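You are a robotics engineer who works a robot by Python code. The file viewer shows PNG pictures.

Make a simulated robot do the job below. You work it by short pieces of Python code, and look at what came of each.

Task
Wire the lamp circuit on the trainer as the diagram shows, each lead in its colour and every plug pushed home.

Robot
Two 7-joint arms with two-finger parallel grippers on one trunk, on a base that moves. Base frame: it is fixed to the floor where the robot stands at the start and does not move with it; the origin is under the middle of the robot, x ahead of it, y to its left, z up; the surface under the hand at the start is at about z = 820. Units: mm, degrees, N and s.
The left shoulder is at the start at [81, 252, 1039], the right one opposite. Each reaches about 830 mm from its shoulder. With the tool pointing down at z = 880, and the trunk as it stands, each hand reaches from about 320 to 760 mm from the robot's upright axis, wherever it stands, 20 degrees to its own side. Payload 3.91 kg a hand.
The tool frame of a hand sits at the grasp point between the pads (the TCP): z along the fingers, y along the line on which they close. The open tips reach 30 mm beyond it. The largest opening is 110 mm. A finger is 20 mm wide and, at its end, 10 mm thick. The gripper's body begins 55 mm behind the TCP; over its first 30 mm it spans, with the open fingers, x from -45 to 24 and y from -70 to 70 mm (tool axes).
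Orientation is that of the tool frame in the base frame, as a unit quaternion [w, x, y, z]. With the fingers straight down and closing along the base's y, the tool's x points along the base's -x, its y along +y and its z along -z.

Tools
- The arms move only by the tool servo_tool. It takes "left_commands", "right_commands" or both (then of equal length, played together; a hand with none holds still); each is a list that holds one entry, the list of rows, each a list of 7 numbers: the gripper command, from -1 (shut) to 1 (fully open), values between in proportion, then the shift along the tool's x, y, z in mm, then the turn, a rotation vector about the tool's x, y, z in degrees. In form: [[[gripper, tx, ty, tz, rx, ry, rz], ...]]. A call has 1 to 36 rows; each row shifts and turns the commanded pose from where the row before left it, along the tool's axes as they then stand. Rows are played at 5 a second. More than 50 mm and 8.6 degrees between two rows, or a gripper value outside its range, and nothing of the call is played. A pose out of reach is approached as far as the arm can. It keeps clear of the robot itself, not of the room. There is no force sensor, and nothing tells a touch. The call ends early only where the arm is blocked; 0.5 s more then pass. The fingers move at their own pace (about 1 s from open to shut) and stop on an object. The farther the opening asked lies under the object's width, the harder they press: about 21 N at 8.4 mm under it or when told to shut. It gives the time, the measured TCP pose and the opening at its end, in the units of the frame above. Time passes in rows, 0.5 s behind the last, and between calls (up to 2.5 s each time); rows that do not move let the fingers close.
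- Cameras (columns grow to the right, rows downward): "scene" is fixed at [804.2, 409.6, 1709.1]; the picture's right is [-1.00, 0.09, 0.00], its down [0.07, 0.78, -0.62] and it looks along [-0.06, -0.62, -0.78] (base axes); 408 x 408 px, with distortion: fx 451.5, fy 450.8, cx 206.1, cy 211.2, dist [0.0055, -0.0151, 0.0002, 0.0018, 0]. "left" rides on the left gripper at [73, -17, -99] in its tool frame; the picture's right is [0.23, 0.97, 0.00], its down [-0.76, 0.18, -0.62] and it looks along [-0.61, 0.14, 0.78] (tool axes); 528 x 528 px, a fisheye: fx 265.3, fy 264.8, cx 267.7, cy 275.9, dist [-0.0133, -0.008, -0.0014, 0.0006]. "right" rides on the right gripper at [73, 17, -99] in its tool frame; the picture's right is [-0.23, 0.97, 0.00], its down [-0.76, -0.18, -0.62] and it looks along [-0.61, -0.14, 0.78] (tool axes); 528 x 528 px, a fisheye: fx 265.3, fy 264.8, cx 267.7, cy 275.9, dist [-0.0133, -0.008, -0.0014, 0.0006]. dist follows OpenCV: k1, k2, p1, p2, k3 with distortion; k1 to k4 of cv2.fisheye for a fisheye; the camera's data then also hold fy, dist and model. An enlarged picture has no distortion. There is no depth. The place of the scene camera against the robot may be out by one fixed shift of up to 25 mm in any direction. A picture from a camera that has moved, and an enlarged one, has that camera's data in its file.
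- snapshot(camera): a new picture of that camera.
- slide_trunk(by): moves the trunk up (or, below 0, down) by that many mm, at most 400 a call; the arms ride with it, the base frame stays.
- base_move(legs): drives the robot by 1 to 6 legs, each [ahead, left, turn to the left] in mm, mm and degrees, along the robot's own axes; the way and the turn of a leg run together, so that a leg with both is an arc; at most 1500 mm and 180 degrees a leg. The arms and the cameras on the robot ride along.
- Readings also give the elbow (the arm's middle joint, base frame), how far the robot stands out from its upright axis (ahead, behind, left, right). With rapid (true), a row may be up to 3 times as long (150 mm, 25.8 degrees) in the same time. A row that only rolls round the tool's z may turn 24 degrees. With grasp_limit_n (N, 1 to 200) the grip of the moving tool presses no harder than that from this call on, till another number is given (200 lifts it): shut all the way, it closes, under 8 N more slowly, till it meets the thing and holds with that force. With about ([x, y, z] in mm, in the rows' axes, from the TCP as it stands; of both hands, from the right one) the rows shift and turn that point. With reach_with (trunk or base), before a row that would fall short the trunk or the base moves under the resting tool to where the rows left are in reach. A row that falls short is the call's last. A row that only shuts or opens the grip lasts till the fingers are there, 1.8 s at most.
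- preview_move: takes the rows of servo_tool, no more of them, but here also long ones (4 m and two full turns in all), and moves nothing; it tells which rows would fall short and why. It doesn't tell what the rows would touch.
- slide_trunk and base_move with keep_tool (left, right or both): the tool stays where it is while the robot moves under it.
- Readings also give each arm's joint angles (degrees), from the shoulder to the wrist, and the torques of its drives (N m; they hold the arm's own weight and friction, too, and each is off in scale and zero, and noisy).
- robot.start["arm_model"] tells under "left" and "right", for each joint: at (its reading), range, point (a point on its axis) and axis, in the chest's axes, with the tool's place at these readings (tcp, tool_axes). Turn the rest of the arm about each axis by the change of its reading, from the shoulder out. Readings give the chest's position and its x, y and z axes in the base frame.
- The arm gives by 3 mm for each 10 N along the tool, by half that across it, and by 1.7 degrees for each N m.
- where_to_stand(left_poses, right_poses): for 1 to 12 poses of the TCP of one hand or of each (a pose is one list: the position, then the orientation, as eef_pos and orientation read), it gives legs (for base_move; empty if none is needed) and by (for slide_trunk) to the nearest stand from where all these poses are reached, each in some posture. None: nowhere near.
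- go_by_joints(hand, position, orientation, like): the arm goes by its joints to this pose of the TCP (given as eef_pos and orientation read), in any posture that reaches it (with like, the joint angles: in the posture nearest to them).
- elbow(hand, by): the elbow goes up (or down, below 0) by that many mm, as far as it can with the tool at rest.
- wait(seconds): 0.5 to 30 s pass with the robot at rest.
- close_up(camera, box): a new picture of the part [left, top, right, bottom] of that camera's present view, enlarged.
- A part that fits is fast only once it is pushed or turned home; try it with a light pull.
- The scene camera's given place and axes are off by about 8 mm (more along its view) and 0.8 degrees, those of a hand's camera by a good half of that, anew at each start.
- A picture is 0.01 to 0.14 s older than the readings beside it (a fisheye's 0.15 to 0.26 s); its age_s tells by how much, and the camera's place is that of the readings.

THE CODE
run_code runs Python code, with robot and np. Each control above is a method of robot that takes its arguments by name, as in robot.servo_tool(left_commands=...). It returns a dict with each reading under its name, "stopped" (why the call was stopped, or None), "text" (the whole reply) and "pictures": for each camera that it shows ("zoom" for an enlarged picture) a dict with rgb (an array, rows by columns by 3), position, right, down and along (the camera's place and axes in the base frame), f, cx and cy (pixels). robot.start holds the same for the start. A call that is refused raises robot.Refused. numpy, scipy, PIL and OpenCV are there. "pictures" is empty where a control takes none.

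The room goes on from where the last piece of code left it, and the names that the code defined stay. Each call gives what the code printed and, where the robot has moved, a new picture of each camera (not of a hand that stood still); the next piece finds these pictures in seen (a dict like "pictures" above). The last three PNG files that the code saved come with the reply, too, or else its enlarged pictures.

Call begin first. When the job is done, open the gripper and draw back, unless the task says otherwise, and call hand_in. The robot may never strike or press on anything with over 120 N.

Request:
begin()

```text
The code runs in /workdir/runs/start0.
time: 0.0
left_eef_pos: [527.9, 241.4, 962.5]
left_orientation: [0.0, -0.001, 1.0, -0.001]
left_gripper_width: 109.9
left_joint angles: [117.2, 41.8, -61.0, 98.9, 88.9, -115.2, 55.7]
left_joint torques: [16.97, 1.66, 6.61, -2.12, 0.24, 0.12, -0.23]
left_elbow: [347.0, 452.2, 1025.9]
right_eef_pos: [280.8, -439.2, 1008.1]
right_orientation: [0.0, 0.001, 1.0, 0.0]
right_gripper_width: 109.8
right_joint angles: [88.7, 110.0, -28.3, 131.7, -62.1, 102.6, -148.8]
right_joint torques: [2.62, 6.76, 5.72, -2.46, 0.0, 0.03, -0.07]
right_elbow: [12.4, -569.6, 1119.0]
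trunk travel left (down, up): [-300.0, 214.0]
robot x, y, heading: [0.9, 0.2, 0.1]
stands out: [580.0, 316.0, 533.0, 646.0]
chest position: [63.3, 0.3, 1049.8]
chest axes: [[0.8328, 0.0, -0.5536], [0.0, 1.0, 0.0], [0.5536, 0.0, 0.8328]]
at 0 s; pictures: scene, right, left
```

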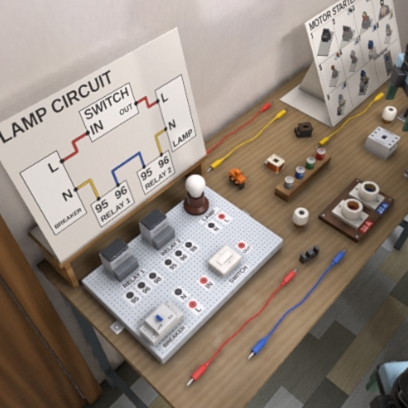

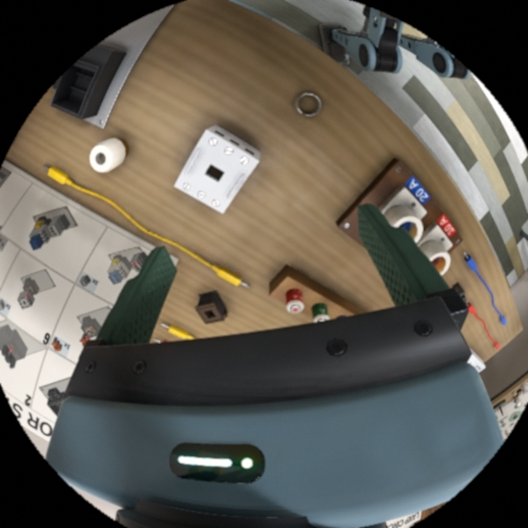

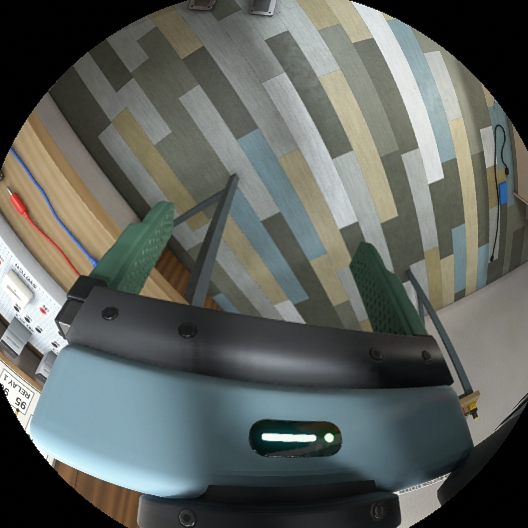

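```python
from PIL import Image
import cv2, json
s=robot.start
print([k for k in s.keys()])
print(s['text'] if 'text' in s else '')
for c,p in s['pictures'].items():
    print(c,{k:(v if k!='rgb' else v.shape) for k,v in p.items()})
print(s['arm_model'])
r=robot.close_up(camera='scene',box=[0,20,220,240]); Image.fromarray(r['pictures']['zoom']['rgb']).save('a.png')
print({k:(v if k!='rgb' else v.shape) for k,v in r['pictures']['zoom'].items()})
r=robot.close_up(camera='scene',box=[70,160,290,380]); Image.fromarray(r['pictures']['zoom']['rgb']).save('b.png')
r=robot.close_up(camera='scene',box=[190,70,408,288]); Image.fromarray(r['pictures']['zoom']['rgb']).save('c.png')
```

```text
['stopped', 'text', 'time', 'left_eef_pos', 'left_orientation', 'left_gripper_width', 'left_joint angles', 'left_joint torques', 'left_elbow', 'right_eef_pos', 'right_orientation', 'right_gripper_width', 'right_joint angles', 'right_joint torques', 'right_elbow', 'trunk travel left (down, up)', 'robot x, y, heading', 'stands out', 'chest position', 'chest axes', 'pictures', 'arm_model']
time: 0.0
left_eef_pos: [527.9, 241.4, 962.5]
left_orientation: [0.0, -0.001, 1.0, -0.001]
left_gripper_width: 109.9
left_joint angles: [117.2, 41.8, -61.0, 98.9, 88.9, -115.2, 55.7]
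left_joint torques: [16.97, 1.66, 6.61, -2.12, 0.24, 0.12, -0.23]
left_elbow: [347.0, 452.2, 1025.9]
right_eef_pos: [280.8, -439.2, 1008.1]
right_orientation: [0.0, 0.001, 1.0, 0.0]
right_gripper_width: 109.8
right_joint angles: [88.7, 110.0, -28.3, 131.7, -62.1, 102.6, -148.8]
right_joint torques: [2.62, 6.76, 5.72, -2.46, 0.0, 0.03, -0.07]
right_elbow: [12.4, -569.6, 1119.0]
trunk travel left (down, up): [-300.0, 214.0]
robot x, y, heading: [0.9, 0.2, 0.1]
stands out: [580.0, 316.0, 533.0, 646.0]
chest position: [63.3, 0.3, 1049.8]
chest axes: [[0.8328, 0.0, -0.5536], [0.0, 1.0, 0.0], [0.5536, 0.0, 0.8328]]
scene {'position': array([ 804.2,  409.6, 1709.1]), 'right': array([-0.9957,  0.0927,  0.    ]), 'down': array([ 0.0726,  0.78  , -0.6215]), 'along': array([-0.0576, -0.6188, -0.7834]), 'f': 451.5, 'cx': 206.1, 'cy': 211.2, 'fy': 450.8, 'dist': array([ 0.0055, -0.0151,  0.0002,  0.0018,  0.    ]), 'model': 'radial', 'age_s': 0.124, 'rgb': (408, 408, 3)}
right {'position': array([ 208.1, -421.8, 1106.1]), 'right': array([0.2284, 0.9735, 0.001 ]), 'down': array([ 0.7611, -0.1792,  0.6233]), 'along': array([ 0.6071, -0.1416, -0.782 ]), 'f': 265.3, 'cx': 267.7, 'cy': 275.9, 'fy': 264.8, 'dist': array([-0.0133, -0.008 , -0.0014,  0.0006]), 'model': 'fisheye', 'age_s': 0.235, 'rgb': (528, 528, 3)}
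left {'position': array([ 453.3,  223.9, 1061.8]), 'right': array([-2.286e-01,  9.735e-01,  5.000e-04]), 'down': array([0.7611, 0.1785, 0.6237]), 'along': array([ 0.6072,  0.1429, -0.7817]), 'f': 265.3, 'cx': 267.7, 'cy': 275.9, 'fy': 264.8, 'dist': array([-0.0133, -0.008 , -0.0014,  0.0006]), 'model': 'fisheye', 'age_s': 0.181, 'rgb': (528, 528, 3)}
{'left': {'at': [117.24, 41.77, -60.99, 98.9, 88.93, -115.17, 55.73], 'range': [[-66.0, 170.0], [-23.0, 147.0], [-147.0, 147.0], [2.0, 144.0], [-164.0, 164.0], [-115.0, 115.0], [-172.0, 172.0]], 'point': [[20.0, 182.0, 0.0], [20.0, 252.0, 0.0], [86.2, 318.5, 34.1], [249.6, 454.1, 134.5], [289.3, 397.3, 210.5], [328.9, 241.2, 343.5], [359.4, 241.2, 297.7]], 'axis': [[0.0, -1.0, 0.0], [-0.4577, 0.0, 0.8891], [-0.6632, -0.6661, -0.3414], [0.6875, -0.3617, -0.6297], [-0.1898, 0.7475, -0.6366], [-0.688, -0.5639, -0.4569], [-0.5533, 0.0, 0.833]], 'slides': [False, False, False, False, False, False, False], 'tcp': [434.1, 241.2, 185.2], 'tool_axes': [[-0.833, -0.001, -0.5533], [-0.0008, 1.0, -0.0006], [0.5533, 0.0, -0.833]]}, 'right': {'at': [88.65, 109.95, -28.27, 131.71, -62.13, 102.61, -148.85], 'range': [[-66.0, 170.0], [-23.0, 147.0], [-147.0, 147.0], [2.0, 144.0], [-164.0, 164.0], [-115.0, 115.0], [-172.0, 172.0]], 'point': [[20.0, -182.0, 0.0], [20.0, -252.0, 0.0], [-14.1, -345.8, 0.8], [-79.6, -569.7, 28.8], [-21.4, -544.3, 109.6], [98.6, -438.9, 244.2], [129.1, -438.9, 198.4]], 'axis': [[0.0, -1.0, 0.0], [-0.0235, 0.0, -0.9997], [-0.3412, -0.94, 0.008], [-0.8165, 0.3005, 0.493], [0.5747, 0.5048, 0.6441], [-0.4306, 0.8558, -0.2866], [0.5537, -0.0003, -0.8327]], 'slides': [False, False, False, False, False, False, False], 'tcp': [203.8, -438.9, 86.0], 'tool_axes': [[-0.8327, 0.0001, -0.5537], [0.0002, 1.0, -0.0002], [0.5537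, -0.0003, -0.8327]]}}
{'position': array([ 804.2,  409.6, 1709.1]), 'right': array([-0.9957,  0.0927,  0.    ]), 'down': array([ 0.0726,  0.78  , -0.6215]), 'along': array([-0.0576, -0.6188, -0.7834]), 'f': 834.4, 'cx': 382.2, 'cy': 354.7, 'age_s': 0.124, 'rgb': (408, 408, 3)}
at 0 s; pictures: a.png, b.png, c.png
```

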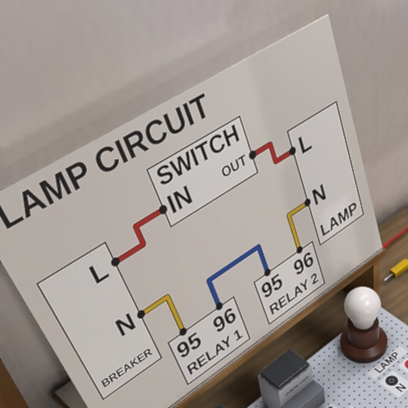

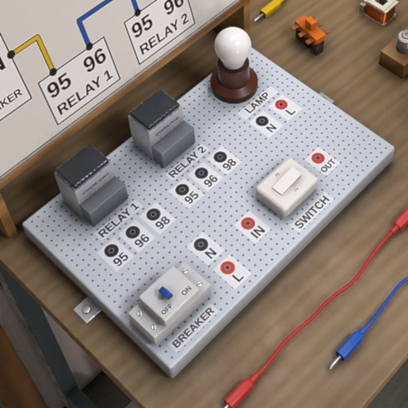

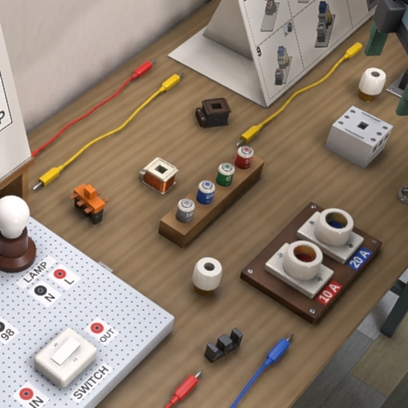

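```python
from scipy.spatial.transform import Rotation as Rot
np.set_printoptions(precision=1,suppress=True,linewidth=150)
def ray(p,u,v):
    fx=p['f'];fy=p.get('fy',fx)
    K=np.array([[fx,0,p['cx']],[0,fy,p['cy']],[0,0,1.]])
    pt=np.array([[[u,v]]],float)
    m=p.get('model')
    if m=='fisheye':
        xd=(u-p['cx'])/fx; yd=(v-p['cy'])/fy
        td=np.hypot(xd,yd); k=p['dist']; t=td
        for i in range(20):
            t=td/(1+k[0]*t**2+k[1]*t**4+k[2]*t**6+k[3]*t**8)
        s=np.sin(t)/max(td,1e-9)
        d=np.array([xd*s,yd*s,np.cos(t)])
    elif m=='radial':
        x,y=cv2.undistortPoints(pt,K,np.array(p['dist']))[0,0]; d=np.array([x,y,1])
    else:
        d=np.array([(u-p['cx'])/fx,(v-p['cy'])/fy,1])
    w=d[0]*np.array(p['right'])+d[1]*np.array(p['down'])+d[2]*np.array(p['along'])
    return np.array(p['position'],float),w/np.linalg.norm(w)
def onz(p,u,v,z):
    o,d=ray(p,u,v); return o+d*(z-o[2])/d[2]
def proj(p,X):
    X=np.array(X,float)-p['position']
    d=np.array([X@p['right'],X@p['down'],X@p['along']])
    fx=p['f'];fy=p.get('fy',fx); m=p.get('model')
    if m=='fisheye':
        r=np.hypot(d[0],d[1]); t=np.arctan2(r,d[2]);k=p['dist']
        td=t*(1+k[0]*t**2+k[1]*t**4+k[2]*t**6+k[3]*t**8)
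        return np.array([p['cx']+fx*td*d[0]/r,p['cy']+fy*td*d[1]/r])
    x,y=d[0]/d[2],d[1]/d[2]
    if m=='radial':
        k1,k2,p1,p2,k3=p['dist'];r2=x*x+y*y;c=1+k1*r2+k2*r2*r2+k3*r2**3
        x,y=x*c+2*p1*x*y+p2*(r2+2*x*x),y*c+p1*(r2+2*y*y)+2*p2*x*y
    return np.array([p['cx']+fx*x,p['cy']+fy*y])
def tri(obs):
    A=np.zeros((3,3));b=np.zeros(3);rs=[]
    for p,u,v in obs:
        o,d=ray(p,u,v);M=np.eye(3)-np.outer(d,d);A+=M;b+=M@o;rs.append((o,M))
    X=np.linalg.solve(A,b)
    return X,[np.linalg.norm(M@(X-o)) for o,M in rs]
S0=s['pictures']['scene']
for n,(u,v,z) in dict(redA1=(190,383,820),redA2=(295,270,820),blue1=(250,358,820),blue2=(345,250,820),redB2=(272,102,820),yA1=(208,170,820),yA2=(287,112,820),yB1=(318,146,820),yB2=(385,93,820),
  c1=(163,362,820),c2=(283,240,820),c3=(82,282,850),c4=(205,188,850),L=(194,304,850),N=(178,292,850),IN=(204,281,850),OUT=(242,245,850),lampL=(222,217,850),lampN=(211,226,850),r195=(130,295,850),r298=(192,245,850),
  tab1=(175,408,820),tab2=(408,207,820),tab3=(38,270,820),tab4=(300,73,820),diag1=(60,262,850),diag2=(207,155,850)).items():
    print(n,onz(S0,u,v,z))
Image.fromarray(cv2.resize(S0['rgb'],None,fx=2.5,fy=2.5,interpolation=cv2.INTER_CUBIC)).save('a.png')
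```

```text
redA1 [809.3 126.3 820. ]
redA2 [ 553.3 -103.6  820. ]
blue1 [686.5  88.4 820. ]
blue2 [ 424.9 -146.4  820. ]
redB2 [ 494.8 -705.9  820. ]
yA1 [ 720.5 -434.3  820. ]
yA2 [ 458.2 -654.   820. ]
yB1 [ 401.2 -498.7  820. ]
yB2 [ 130.9 -716.8  820. ]
c1 [859.7  80.6 820. ]
c2 [ 564. -188.  820.]
c3 [1026.3  -99.2  850. ]
c4 [ 736.9 -344.   850. ]
L [789.2 -24.8 850. ]
N [820.9 -55.8 850. ]
IN [763.5 -77.3 850. ]
OUT [ 668.3 -162.8  850. ]
lampL [ 704.6 -247.7  850. ]
lampN [ 733.6 -223.3  850. ]
r195 [922.6 -58.1 850. ]
r298 [ 782.4 -173.4  850. ]
tab1 [840.4 169.4 820. ]
tab2 [ 229.9 -259.   820. ]
tab3 [1136.6 -157.7  820. ]
tab4 [ 374.8 -847.4  820. ]
diag1 [1079.2 -155.   850. ]
diag2 [ 720.7 -461.6  850. ]
at 0 s; pictures: a.png
```

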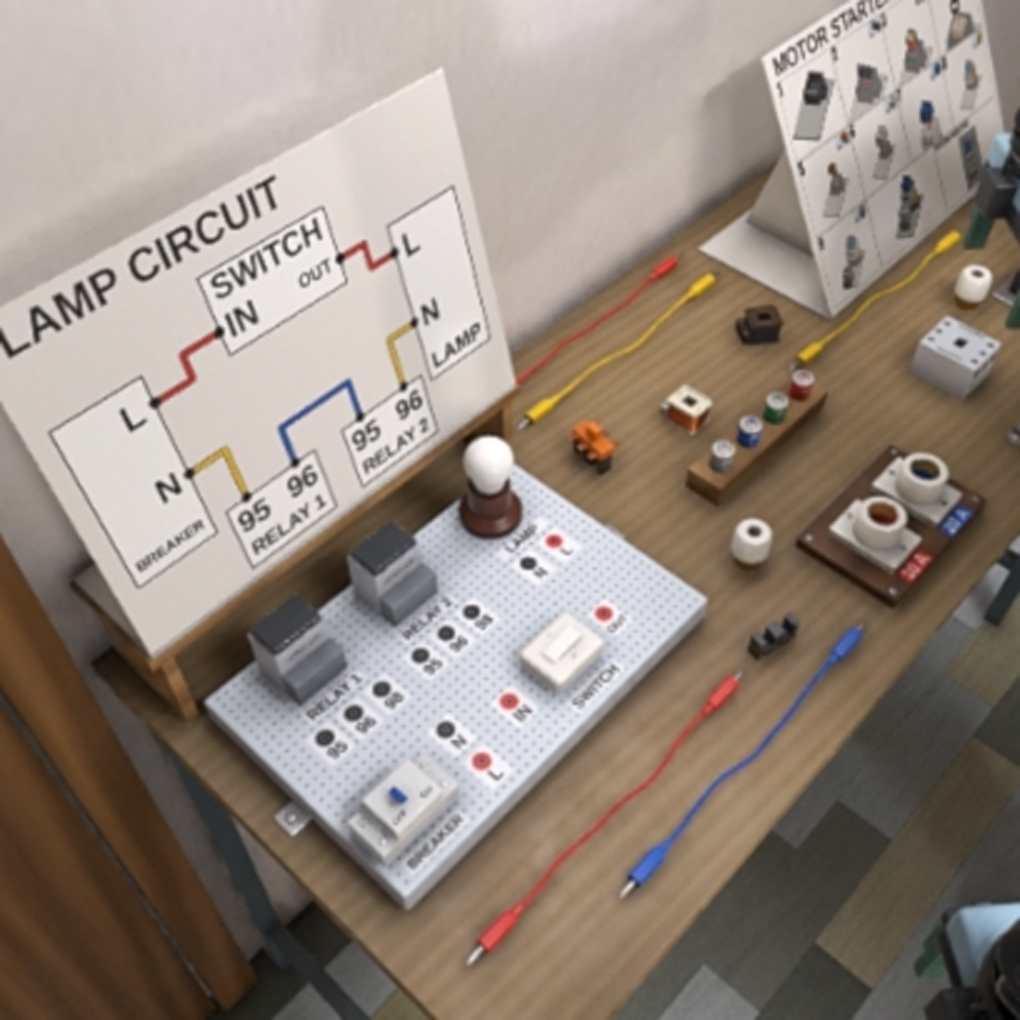

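```python
def zoom(cam,box,name=None,scale=1):
    r=robot.close_up(camera=cam,box=[float(x) for x in box]); p=r['pictures']['zoom']
    if name:
        im=p['rgb'] if scale==1 else cv2.resize(p['rgb'],None,fx=scale,fy=scale,interpolation=cv2.INTER_CUBIC)
        Image.fromarray(im).save(name)
    return p
z1=zoom('scene',[180,330,258,400]);z2=zoom('scene',[160,260,228,328]);z3=zoom('right',[180,230,270,320]);z4=zoom('right',[300,0,480,180])
def mont(ps,name,n=2,size=528):
    ims=[cv2.resize(p['rgb'] if isinstance(p,dict) else p,(size,size),interpolation=cv2.INTER_CUBIC) for p in ps]
    while len(ims)%n: ims.append(np.zeros_like(ims[0]))
    Image.fromarray(np.vstack([np.hstack(ims[i:i+n]) for i in range(0,len(ims),n)])).save(name)
mont([z1,z2,z3,z4],'a.png')
for z in (z1,z2,z3,z4): print({k:(v if k!='rgb' else v.shape) for k,v in z.items()})
```

```text
{'position': array([ 804.2,  409.6, 1709.1]), 'right': array([-1. ,  0.1,  0. ]), 'down': array([ 0.1,  0.8, -0.6]), 'along': array([-0.1, -0.6, -0.8]), 'f': 2359.5, 'cx': 137.0, 'cy': -600.4, 'age_s': 0.124, 'rgb': (408, 408, 3)}
{'position': array([ 804.2,  409.6, 1709.1]), 'right': array([-1. ,  0.1,  0. ]), 'down': array([ 0.1,  0.8, -0.6]), 'along': array([-0.1, -0.6, -0.8]), 'f': 2704.8, 'cx': 276.8, 'cy': -292.6, 'age_s': 0.124, 'rgb': (408, 408, 3)}
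{'position': array([ 208.1, -421.8, 1106.1]), 'right': array([0.2, 1. , 0. ]), 'down': array([ 0.8, -0.2,  0.6]), 'along': array([ 0.6, -0.1, -0.8]), 'f': 1478.0, 'cx': 514.5, 'cy': 269.4, 'age_s': 0.235, 'rgb': (528, 528, 3)}
{'position': array([ 208.1, -421.8, 1106.1]), 'right': array([0.2, 1. , 0. ]), 'down': array([ 0.8, -0.2,  0.6]), 'along': array([ 0.6, -0.1, -0.8]), 'f': 261.9, 'cx': -33.8, 'cy': 561.4, 'age_s': 0.235, 'rgb': (528, 528, 3)}
at 0 s; pictures: a.png
```

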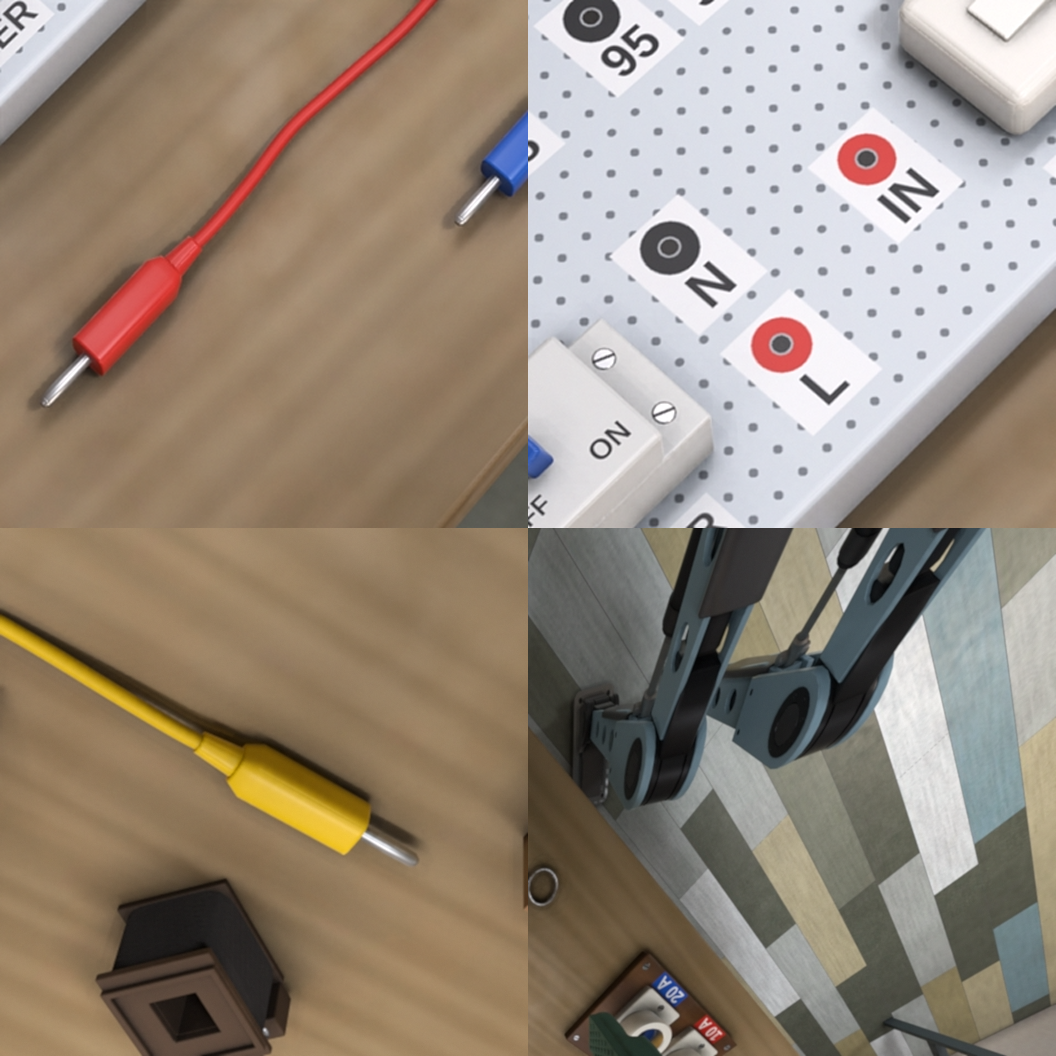

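```python
import time
np.set_printoptions(precision=2,suppress=True,linewidth=160)
ST=dict(robot.start)
G={'left':1.0,'right':1.0}
def q2R(q): return Rot.from_quat([q[1],q[2],q[3],q[0]]).as_matrix()
def R2q(R):
    x,y,z,w=Rot.from_matrix(R).as_quat(); return [float(w),float(x),float(y),float(z)]
def upd(r):
    for k,v in r.items():
        if k not in('pictures',): ST[k]=v
    if r.get('stopped'): print('STOPPED:',r['stopped'])
    return r
def pose(h): return np.array(ST[h+'_eef_pos'],float),q2R(ST[h+'_orientation'])
def mkrows(p0,R0,wps,g,v=30,w=6,nmin=1):
    rows=[];p,R=p0,R0
    for (p1,R1) in wps:
        p1=np.array(p1,float)
        rv=Rot.from_matrix(R.T@R1).as_rotvec()
        n=int(max(nmin,np.ceil(np.linalg.norm(p1-p)/v),np.ceil(np.degrees(np.linalg.norm(rv))/w)))
        dR=Rot.from_rotvec(rv/n).as_matrix(); dp=(p1-p)/n
        for i in range(n):
            t=R.T@dp; rows.append([float(g)]+[float(x) for x in t]+[float(x) for x in np.degrees(rv/n)]); R=R@dR; p=p+dp
    return rows
def show(*hs):
    for h in hs or ('left','right'):
        p,R=pose(h); print(h,'p',p,'z',R[:,2],'x',R[:,0],'w',ST[h+'_gripper_width'],'q',np.round(ST[h+'_joint angles']).astype(int),'elb',np.round(ST[h+'_elbow']))
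    print('t',ST['time'],'base',ST['robot x, y, heading'],'trunk',ST['trunk travel left (down, up)'],'out',ST['stands out'],'chest',ST['chest position'])
pl,Rl=pose('left');pr,Rr=pose('right')
r=upd(robot.servo_tool(left_commands=[mkrows(pl,Rl,[(pl+[-40,0,100],Rl)],1,nmin=5)],right_commands=[mkrows(pr,Rr,[(pr+[30,80,60],Rr)],1,nmin=5)]))
print(r['text']); print(r['pictures'].keys()); show()
```

```text
time: 1.5
left_eef_pos: [489.0, 242.9, 1064.3]
left_orientation: [0.0, -0.001, 1.0, -0.001]
left_gripper_width: 109.9
left_joint angles: [139.7, 44.4, -72.7, 98.8, 107.1, -115.6, 60.2]
left_joint torques: [14.77, -1.26, 6.45, -4.06, 0.2, 0.1, -0.25]
left_elbow: [325.7, 463.8, 1112.9]
right_eef_pos: [312.1, -360.4, 1068.3]
right_orientation: [-0.001, 0.001, 1.0, -0.001]
right_gripper_width: 109.8
right_joint angles: [49.7, 121.0, 14.7, 127.3, -47.0, 94.5, -141.3]
right_joint torques: [5.18, 8.73, 4.64, -4.21, -0.09, 0.0, -0.07]
right_elbow: [62.7, -537.7, 1212.7]
left joints allow a turn about the tool's z of: [230.0, -110.0]
right joints allow a turn about the tool's z of: [330.0, -40.0]
trunk travel left (down, up): [-300.0, 214.0]
robot x, y, heading: [0.9, 0.2, 0.1]
stands out: [539.0, 316.0, 539.0, 615.0]
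chest position: [65.4, -1.0, 1044.3]
chest axes: [[0.8304, 0.0, -0.5572], [0.0, 1.0, 0.0], [0.5572, 0.0, 0.8304]]
dict_keys([])
left p [ 489.   242.9 1064.3] z [ 0. -0. -1.] x [-1. -0.  0.] w 109.9 q [ 140   44  -73   99  107 -116   60] elb [ 326.  464. 1113.]
right p [ 312.1 -360.4 1068.3] z [-0. -0. -1.] x [-1.  0.  0.] w 109.8 q [  50  121   15  127  -47   94 -141] elb [  63. -538. 1213.]
t 1.5 base [0.9, 0.2, 0.1] trunk [-300.0, 214.0] out [539.0, 316.0, 539.0, 615.0] chest [65.4, -1.0, 1044.3]
at 2 s; pictures: scene, right, left
```

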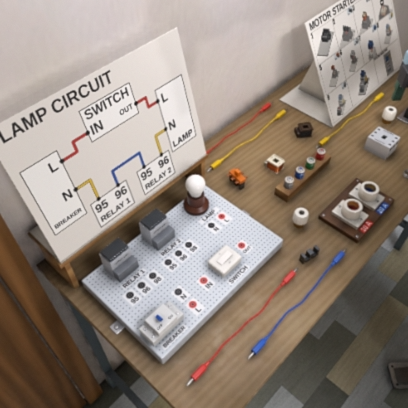

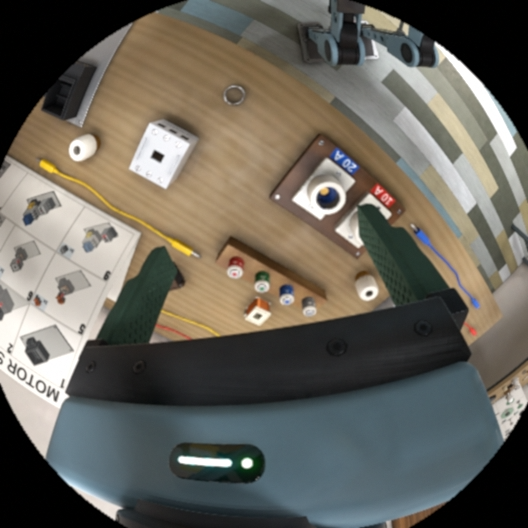

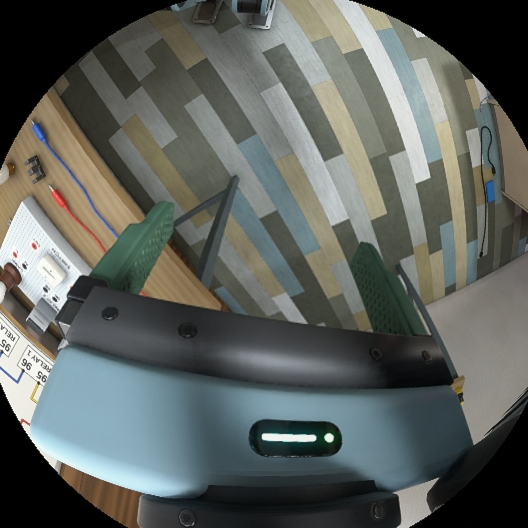

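```python
r=upd(robot.base_move(legs=[[0,0,-48]]))
print(r['text']); print(r['pictures'].keys()); show()
```

```text
time: 4.2
left_eef_pos: [502.9, -208.0, 1063.9]
left_orientation: [0.0, 0.414, 0.91, 0.0]
left_gripper_width: 109.9
left_joint angles: [139.6, 44.3, -72.7, 98.8, 107.0, -115.6, 60.2]
left_joint torques: [14.84, -0.11, 6.33, -3.69, 0.25, 0.16, -0.25]
left_elbow: [564.4, 57.1, 1114.5]
right_eef_pos: [-65.1, -472.2, 1068.3]
right_orientation: [-0.001, 0.414, 0.91, -0.001]
right_gripper_width: 109.8
right_joint angles: [49.9, 120.8, 14.6, 127.3, -47.1, 94.5, -141.3]
right_joint torques: [4.11, 9.47, 5.03, -4.42, 0.02, 0.05, -0.09]
right_elbow: [-363.2, -398.0, 1213.5]
trunk travel left (down, up): [-295.0, 219.0]
robot x, y, heading: [-4.8, 1.9, -48.7]
stands out: [539.0, 316.0, 539.0, 615.0]
chest position: [42.5, -48.3, 1046.0]
chest axes: [[0.5459, -0.6257, -0.5572], [0.7535, 0.6575, -0.0001], [0.3664, -0.4198, 0.8304]]
dict_keys([])
left p [ 502.9 -208.  1063.9] z [ 0.  0. -1.] x [-0.66  0.75  0.  ] w 109.9 q [ 140   44  -73   99  107 -116   60] elb [ 564.   57. 1114.]
right p [ -65.1 -472.2 1068.3] z [-0. -0. -1.] x [-0.66  0.75  0.  ] w 109.8 q [  50  121   15  127  -47   94 -141] elb [-363. -398. 1214.]
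t 4.2 base [-4.8, 1.9, -48.7] trunk [-295.0, 219.0] out [539.0, 316.0, 539.0, 615.0] chest [42.5, -48.3, 1046.0]
at 4 s; pictures: scene, right, left
```

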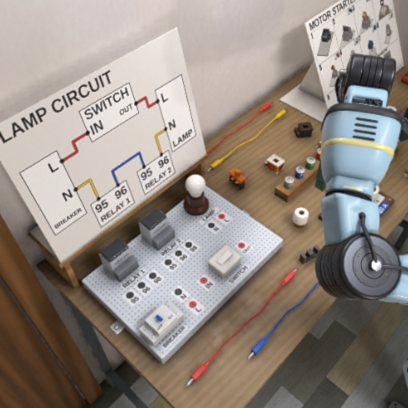

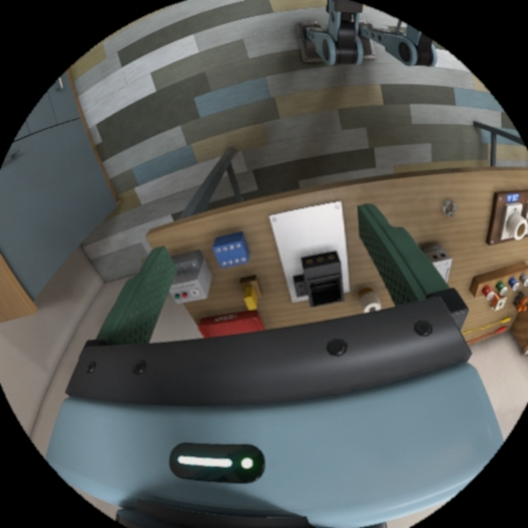

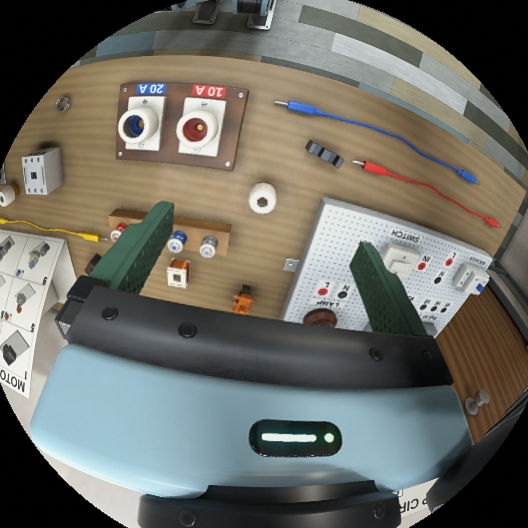

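```python
PSI=np.radians(-48)
RT=Rot.from_euler('z',PSI).as_matrix()   # table frame -> base
def T2B(v): return RT@np.array(v,float)
def B2T(v): return RT.T@np.array(v,float)
R0=np.array([[-1,0,0],[0,1,0],[0,0,-1.]])
def ori(yaw=0,pitch=0,roll=0):
    # table frame: tool leans so that z points forward by pitch, in the direction yaw; roll about the tool z
    return RT@Rot.from_euler('z',yaw,degrees=True).as_matrix()@Rot.from_euler('y',-pitch,degrees=True).as_matrix()@R0@Rot.from_euler('z',roll,degrees=True).as_matrix()
def show(*hs):
    for h in hs or ('left','right'):
        p,R=pose(h); print(h,'pT',B2T(p),'z',B2T(R[:,2]),'x',B2T(R[:,0]),'w',ST[h+'_gripper_width'],'q',np.round(ST[h+'_joint angles']).astype(int),'elb',np.round(B2T(ST[h+'_elbow'])))
    b=ST['robot x, y, heading']
    print('t',ST['time'],'baseT',B2T([b[0],b[1],0])[:2],round(b[2]+48,1),'trunk',ST['trunk travel left (down, up)'],'out',ST['stands out'],'chestT',B2T(ST['chest position']))
def move(h,wps,g=None,v=30,w=6,nmin=1,hold=0,**kw):
    if isinstance(wps,tuple): wps=[wps]
    if g is not None: G[h]=g
    p,R=pose(h)
    rows=mkrows(p,R,wps,G[h],v,w,nmin)+[[G[h],0,0,0,0,0,0]]*hold
    for i in range(0,len(rows),36):
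        r=upd(robot.servo_tool(**{h+'_commands':[rows[i:i+36]]},**kw))
        if r.get('stopped'): break
    p,R=pose(h)
    e=np.linalg.norm(p-wps[-1][0]);a=np.degrees(Rot.from_matrix(R.T@wps[-1][1]).magnitude())
    if e>3 or a>1.5: print('MOVE ERR',h,round(e,1),round(a,1)); print(r['text'][:300])
    return r
def snap(cam):
    return robot.snapshot(camera=cam)['pictures'][cam]
move('left',(T2B([600,170,1080]),ori(0,35)))
show()
L1=snap('left')
Image.fromarray(cv2.resize(L1['rgb'][::-1,::-1],None,fx=2,fy=2,interpolation=cv2.INTER_CUBIC)).save('a.png')
```

```text
left pT [ 601.12  169.65 1079.1 ] z [ 0.57 -0.   -0.82] x [-0.82  0.   -0.57] w 109.9 q [143  38 -81  99  77 -92  61] elb [ 352.  426. 1134.]
right pT [ 307.22 -364.49 1068.2 ] z [-0. -0. -1.] x [-1.    0.02  0.  ] w 109.8 q [  50  121   14  128  -47   94 -141] elb [  54. -537. 1215.]
t 5.9 baseT [-4.62 -2.3 ] -0.7 trunk [-295.0, 219.0] out [625.0, 316.0, 501.0, 616.0] chestT [  64.6    -1.78 1048.8 ]
at 6 s; pictures: scene, left, a.png
```

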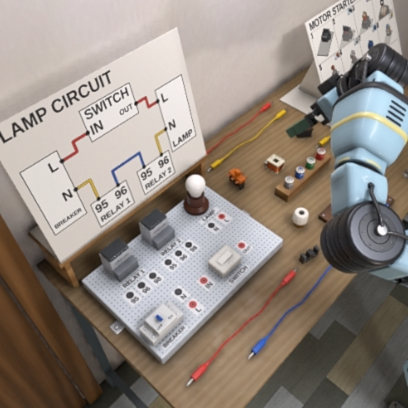

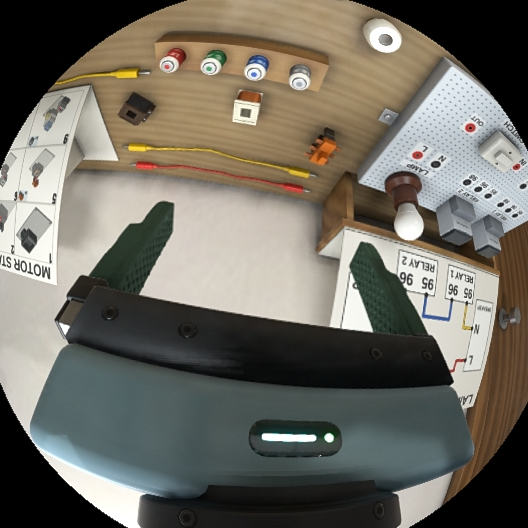

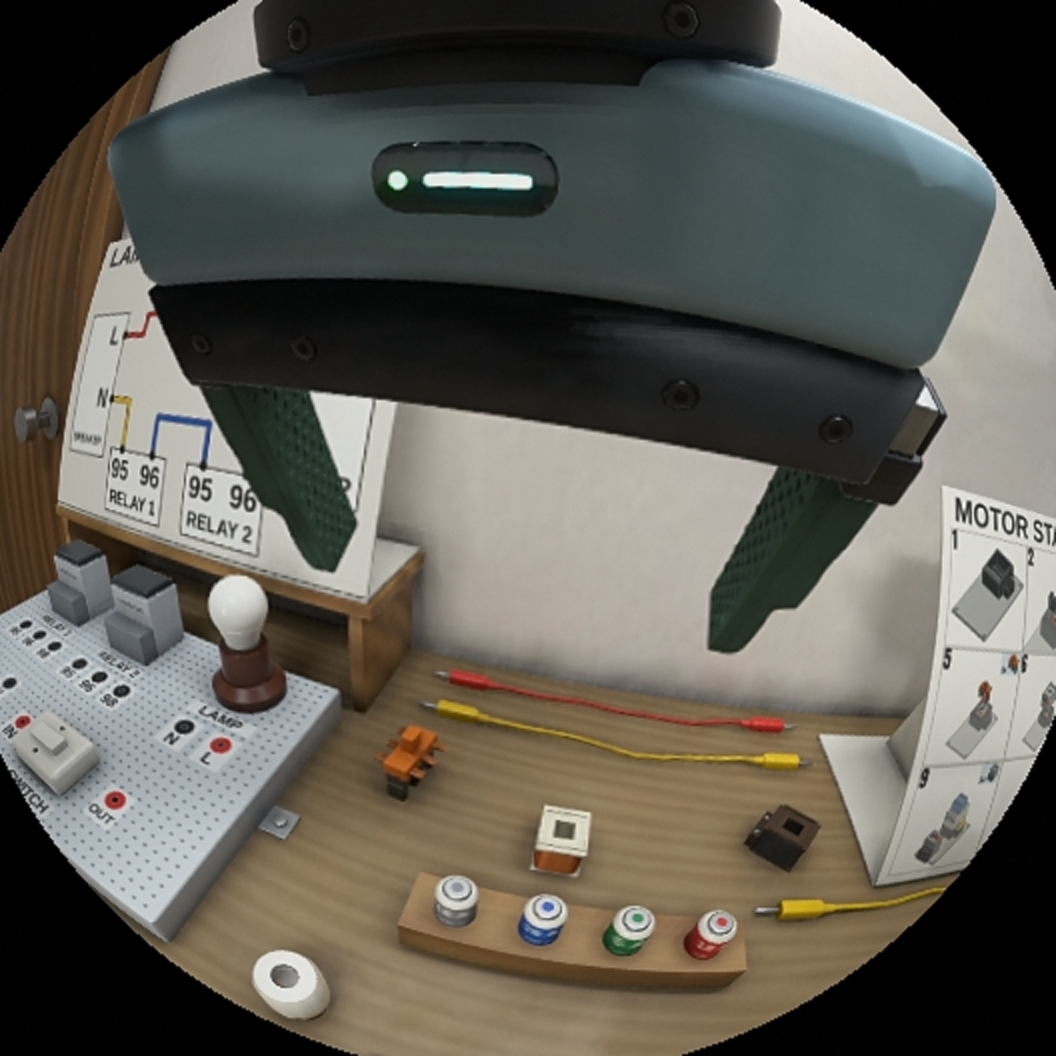

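```python
from scipy.optimize import least_squares
AM=robot.start['arm_model']
def fk_chest(h,q,allp=False):
    m=AM[h];R=np.eye(3);t=np.zeros(3);pts=[]
    for i in range(7):
        a=np.array(m['axis'][i]);a=a/np.linalg.norm(a);p=np.array(m['point'][i])
        pts.append(R@p+t)
        Ri=Rot.from_rotvec(a*np.radians(q[i]-m['at'][i])).as_matrix()
        t=t+R@(p-Ri@p);R=R@Ri
    P=R@np.array(m['tcp'])+t;RR=R@np.array(m['tool_axes']).T
    return (P,RR,np.array(pts)) if allp else (P,RR)
def chest():
    return np.array(ST['chest position']),np.array(ST['chest axes']).T
def fk(h,q,ch=None):
    c,C=ch or chest();P,R,pts=fk_chest(h,q,True);return c+C@P,C@R,pts@C.T+c
for h in('left','right'):
    P,R,pts=fk(h,ST[h+'_joint angles']);p,R1=pose(h);print(P-p,np.degrees(Rot.from_matrix(R.T@R1).as_rotvec()));print((pts-P)@R)
def ortho(p,a0,a1,b0,b1,z,s=1.0):
    # top-down picture in the table frame: up = ahead, left = left
    A=np.arange(a1,a0,-1/s);B=np.arange(b1,b0,-1/s)
    BB,AA=np.meshgrid(B,A)
    X=np.stack([AA,BB,np.full_like(AA,z)],-1)@RT.T-p['position']
    d=np.stack([X@p['right'],X@p['down'],X@p['along']],-1)
    fx=p['f'];fy=p.get('fy',fx)
    if p.get('model')=='fisheye':
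        r=np.hypot(d[...,0],d[...,1])+1e-9;t=np.arctan2(r,d[...,2]);k=p['dist']
        td=t*(1+k[0]*t**2+k[1]*t**4+k[2]*t**6+k[3]*t**8);u=p['cx']+fx*td*d[...,0]/r;v=p['cy']+fy*td*d[...,1]/r
    else:
        u=p['cx']+fx*d[...,0]/d[...,2];v=p['cy']+fy*d[...,1]/d[...,2]
    im=cv2.remap(p['rgb'],u.astype(np.float32),v.astype(np.float32),cv2.INTER_CUBIC)
    return im
def grid(im,a0,a1,b0,b1,s,step=100):
    im=im.copy()
    for a in np.arange(np.ceil(a0/step)*step,a1,step):
        y=int((a1-a)*s);cv2.line(im,(0,y),(im.shape[1],y),(0,255,255),1);cv2.putText(im,'%d'%a,(2,y-2),0,0.45,(0,255,0),1)
    for b in np.arange(np.ceil(b0/step)*step,b1,step):
        x=int((b1-b)*s);cv2.line(im,(x,0),(x,im.shape[0]),(0,255,255),1);cv2.putText(im,'%d'%b,(x+2,12),0,0.45,(0,255,0),1)
    return im
a=grid(ortho(S0,300,1000,-500,800,826,0.9),300,1000,-500,800,0.9)
b=grid(ortho(L1,300,1000,-500,800,826,0.9),300,1000,-500,800,0.9)
Image.fromarray(np.vstack([a,b])).save('a.png')
```

```text
[ 0.25 -1.63 -0.09] [-0.01  0.06  0.11]
[[ 448.47   10.86 -263.23]
 [ 447.58   80.85 -262.65]
 [ 370.64  140.45 -240.39]
 [ 172.83  255.8  -188.1 ]
 [  99.97  183.31 -184.21]
 [   0.04   -0.   -190.09]
 [  -0.02   -0.01 -135.06]]
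[-1.84 -0.52 -0.81] [0.14 0.02 0.08]
[[ 230.68  178.81   29.77]
 [ 230.76  108.81   29.78]
 [ 244.84   22.94  -19.1 ]
 [ 251.45 -173.86 -147.27]
 [ 162.36 -130.54 -174.63]
 [   0.01   -0.05 -190.  ]
 [  -0.03   -0.04 -134.97]]
at 6 s; pictures: a.png
```

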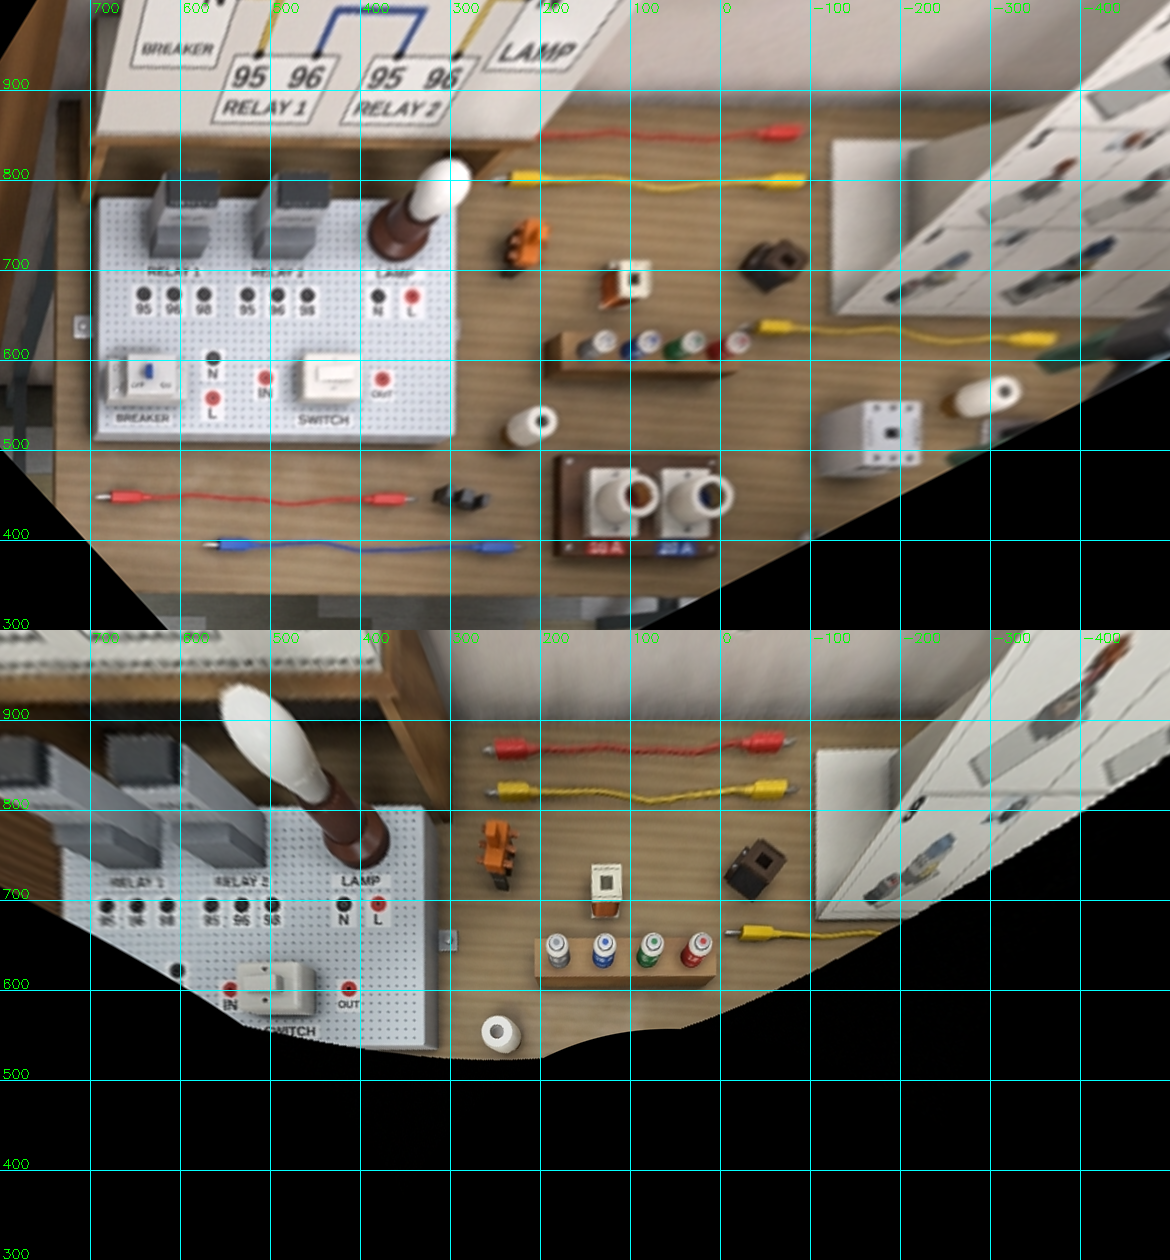

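```python
def base_to(a,b,head=0,**kw):
    x,y,hd=ST['robot x, y, heading']
    d=T2B([a,b,0])-np.array([x,y,0]); d=Rot.from_euler('z',-hd,degrees=True).as_matrix()@d
    turn=(head-48)-hd
    legs=[[float(d[0]),float(d[1]),0.0]]
    if abs(turn)>1.5: legs.append([0,0,float(turn)])
    return upd(robot.base_move(legs=legs,**kw))
base_to(40,480); show()
```

```text
left pT [ 645.56  659.28 1078.1 ] z [ 0.57 -0.   -0.82] x [-0.82  0.   -0.57] w 109.9 q [143  38 -81  99  77 -92  62] elb [ 396.  916. 1132.]
right pT [ 353.2   124.01 1066.2 ] z [ 0.  0. -1.] x [-1.    0.01  0.  ] w 109.8 q [  50  121   14  128  -47   94 -141] elb [  96.  -44. 1210.]
t 10.8 baseT [ 43.85 487.33] -0.4 trunk [-298.0, 216.0] out [625.0, 316.0, 501.0, 616.0] chestT [ 109.68  487.81 1048.2 ]
at 11 s; pictures: scene, right, left
```

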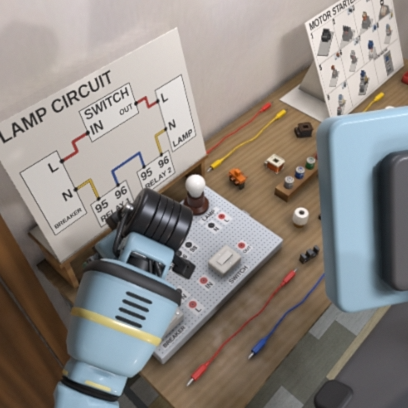

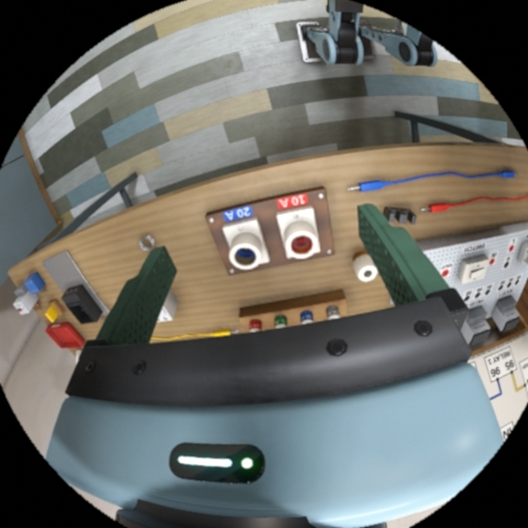

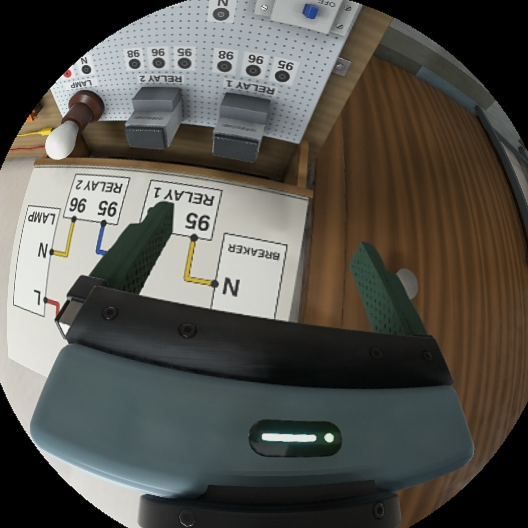

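```python
VL=[]
def view(h,pT,R,store):
    move(h,(T2B(pT),R),hold=2)
    p=snap(h); p=dict(p); p['tcp']=pose(h); p['hand']=h; store.append(p); show(h); return p
view('left',[570,560,1010],ori(0,0),VL)
view('left',[600,600,1000],ori(-45,10),VL)
view('left',[620,640,1000],ori(-90,0),VL)
view('left',[620,560,1020],ori(-150,-5),VL)
mont(VL,'a.png')
p=VL[0];P,R=p['tcp'];print((p['position']-P)@R, p['right']@R*100,p['down']@R*100,p['along']@R*100)
```

```text
left pT [ 570.19  559.74 1009.9 ] z [ 0.  0. -1.] x [-1. -0. -0.] w 109.9 q [ 140   21  -84   88  105 -102   70] elb [ 439.  828. 1127.]
t 12.8 baseT [ 43.84 487.61] -0.4 trunk [-298.0, 216.0] out [572.0, 316.0, 413.0, 616.0] chestT [ 109.42  487.37 1047.9 ]
left pT [601.82 600.83 999.8 ] z [ 0.12 -0.12 -0.98] x [-0.7   0.7  -0.17] w 109.9 q [135  30 -80  92  98 -96  19] elb [ 425.  881. 1104.]
t 14.9 baseT [ 43.91 487.55] -0.4 trunk [-298.0, 216.0] out [611.0, 316.0, 466.0, 616.0] chestT [ 109.89  487.89 1047.7 ]
left pT [ 619.58  638.8  1001.8 ] z [-0. -0. -1.] x [ 0.  1. -0.] w 109.9 q [ 138   29  -84   82  101 -104  -34] elb [ 429.  869. 1115.]
t 17.1 baseT [ 43.91 487.55] -0.4 trunk [-298.0, 216.0] out [642.0, 316.0, 456.0, 615.0] chestT [ 109.66  489.58 1046.4 ]
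MOVE ERR left 3.5 0.3
time: 19.8
left_eef_pos: [831.9, -82.9, 1018.6]
left_orientation: [0.009, 0.987, -0.156, 0.042]
left_gripper_width: 109.9
left_joint angles: [141.3, 17.2, -86.1, 77.0, 99.5, -102.4, -88.5]
left_joint torques: [18.5, 2.13, 6.75, -4.11, 0.16, 0.19, -0.2]
left_elbow: [895.0, 212.7, 1136.2]
right_eef_po
left pT [ 618.26  562.75 1018.6 ] z [ 0.08  0.04 -1.  ] x [0.86 0.5  0.09] w 109.9 q [ 141   17  -86   77  100 -102  -88] elb [ 441.  807. 1136.]
t 19.8 baseT [ 43.84 487.61] -0.4 trunk [-298.0, 216.0] out [643.0, 316.0, 391.0, 615.0] chestT [ 109.51  489.71 1046.8 ]
[ 73.71 -17.71 -98.57] [22.79 97.37  0.31] [-76.06  17.99 -62.38] [-60.79  13.97  78.16]
at 20 s; pictures: scene, left, a.png
```

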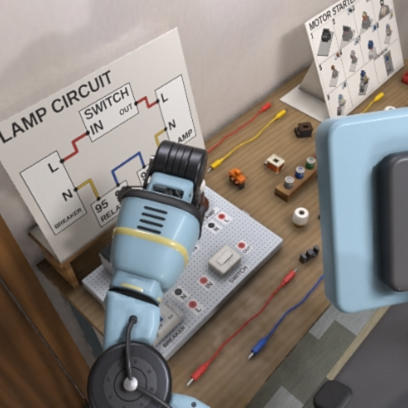

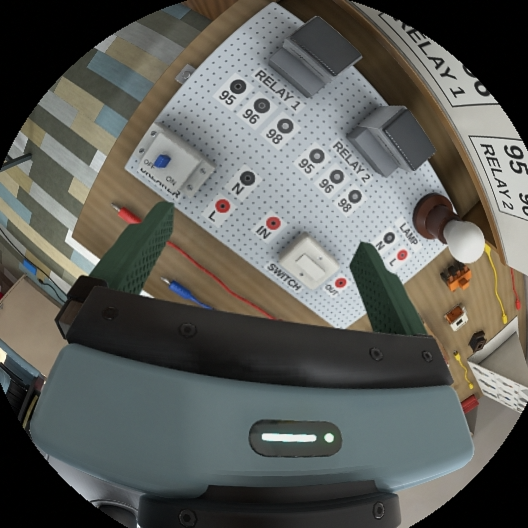

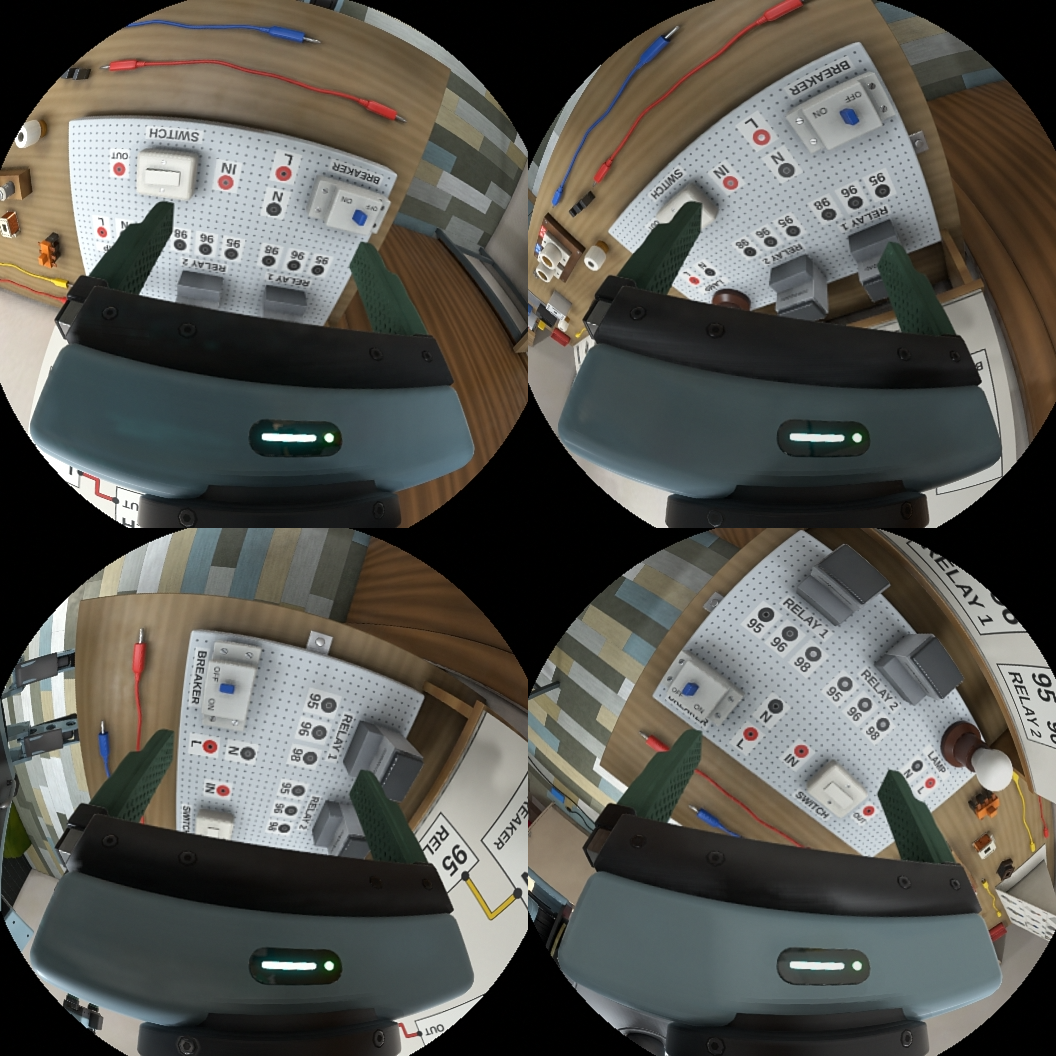

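```python
for p in VL:
    P,R=p['tcp'];print((p['position']-P)@R, p['right']@R*100,p['down']@R*100,p['along']@R*100,p['age_s'])
r=robot.snapshot(camera='left');print(r['text'],list(r.keys()))
for i in range(3):
    r=upd(robot.wait(seconds=0.5));p=snap('left');P,R=pose('left');print(P,ST['left_orientation'],p['position'],(p['position']-P)@R,p['along']*100)
man={'L':[(283,173),(761-528,137),(209,746-528),(750-528,734-528)],'IN':[(226,182),(730-528,183),(223,790-528),(801-528,751-528)],'R1_95':[(317,269),(882-528,191),(328,705-528),(766-528,614-528)]}
for k,v in man.items():
    X,e=tri([(p,*uv) for p,uv in zip(VL,v)]);print(k,B2T(X),np.round(e,1))
```

```text
[ 73.71 -17.71 -98.57] [22.79 97.37  0.31] [-76.06  17.99 -62.38] [-60.79  13.97  78.16] 0.181
[ 74.48 -17.67 -99.33] [22.63 97.41  0.24] [-76.17  17.85 -62.28] [-60.71  13.9   78.24] 0.16
[ 73.85 -18.55 -98.85] [22.68 97.39 -0.18] [-76.15  17.62 -62.37] [-60.71  14.29  78.17] 0.172
[ 71.78 -15.54 -99.09] [22.55 97.43  0.35] [-76.07  17.84 -62.41] [-60.86  13.8   78.14] 0.167
taken ['stopped', 'text', 'taken', 'pictures']
[ 831.8  -82.9 1018.5] [0.008, 0.987, -0.156, 0.042] [ 896.8  -86.9 1123.2] [ 71.78 -15.97 -98.98] [-55.74   3.02 -82.98]
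[ 831.9  -82.9 1018.4] [0.008, 0.987, -0.156, 0.042] [ 896.8  -86.9 1123.2] [ 71.69 -15.94 -99.08] [-55.74   3.01 -82.97]
[ 831.9  -82.9 1018.5] [0.008, 0.987, -0.156, 0.042] [ 896.8  -86.9 1123.2] [ 71.68 -15.94 -98.98] [-55.74   3.   -82.98]
L [567.71 576.17 845.64] [1.9 1.1 1.2 1.8]
IN [590.2  520.69 846.08] [1.1 1.5 1.6 1.5]
R1_95 [677.66 650.02 844.96] [1.9 1.6 0.8 1.6]
at 21 s; pictures: scene
```

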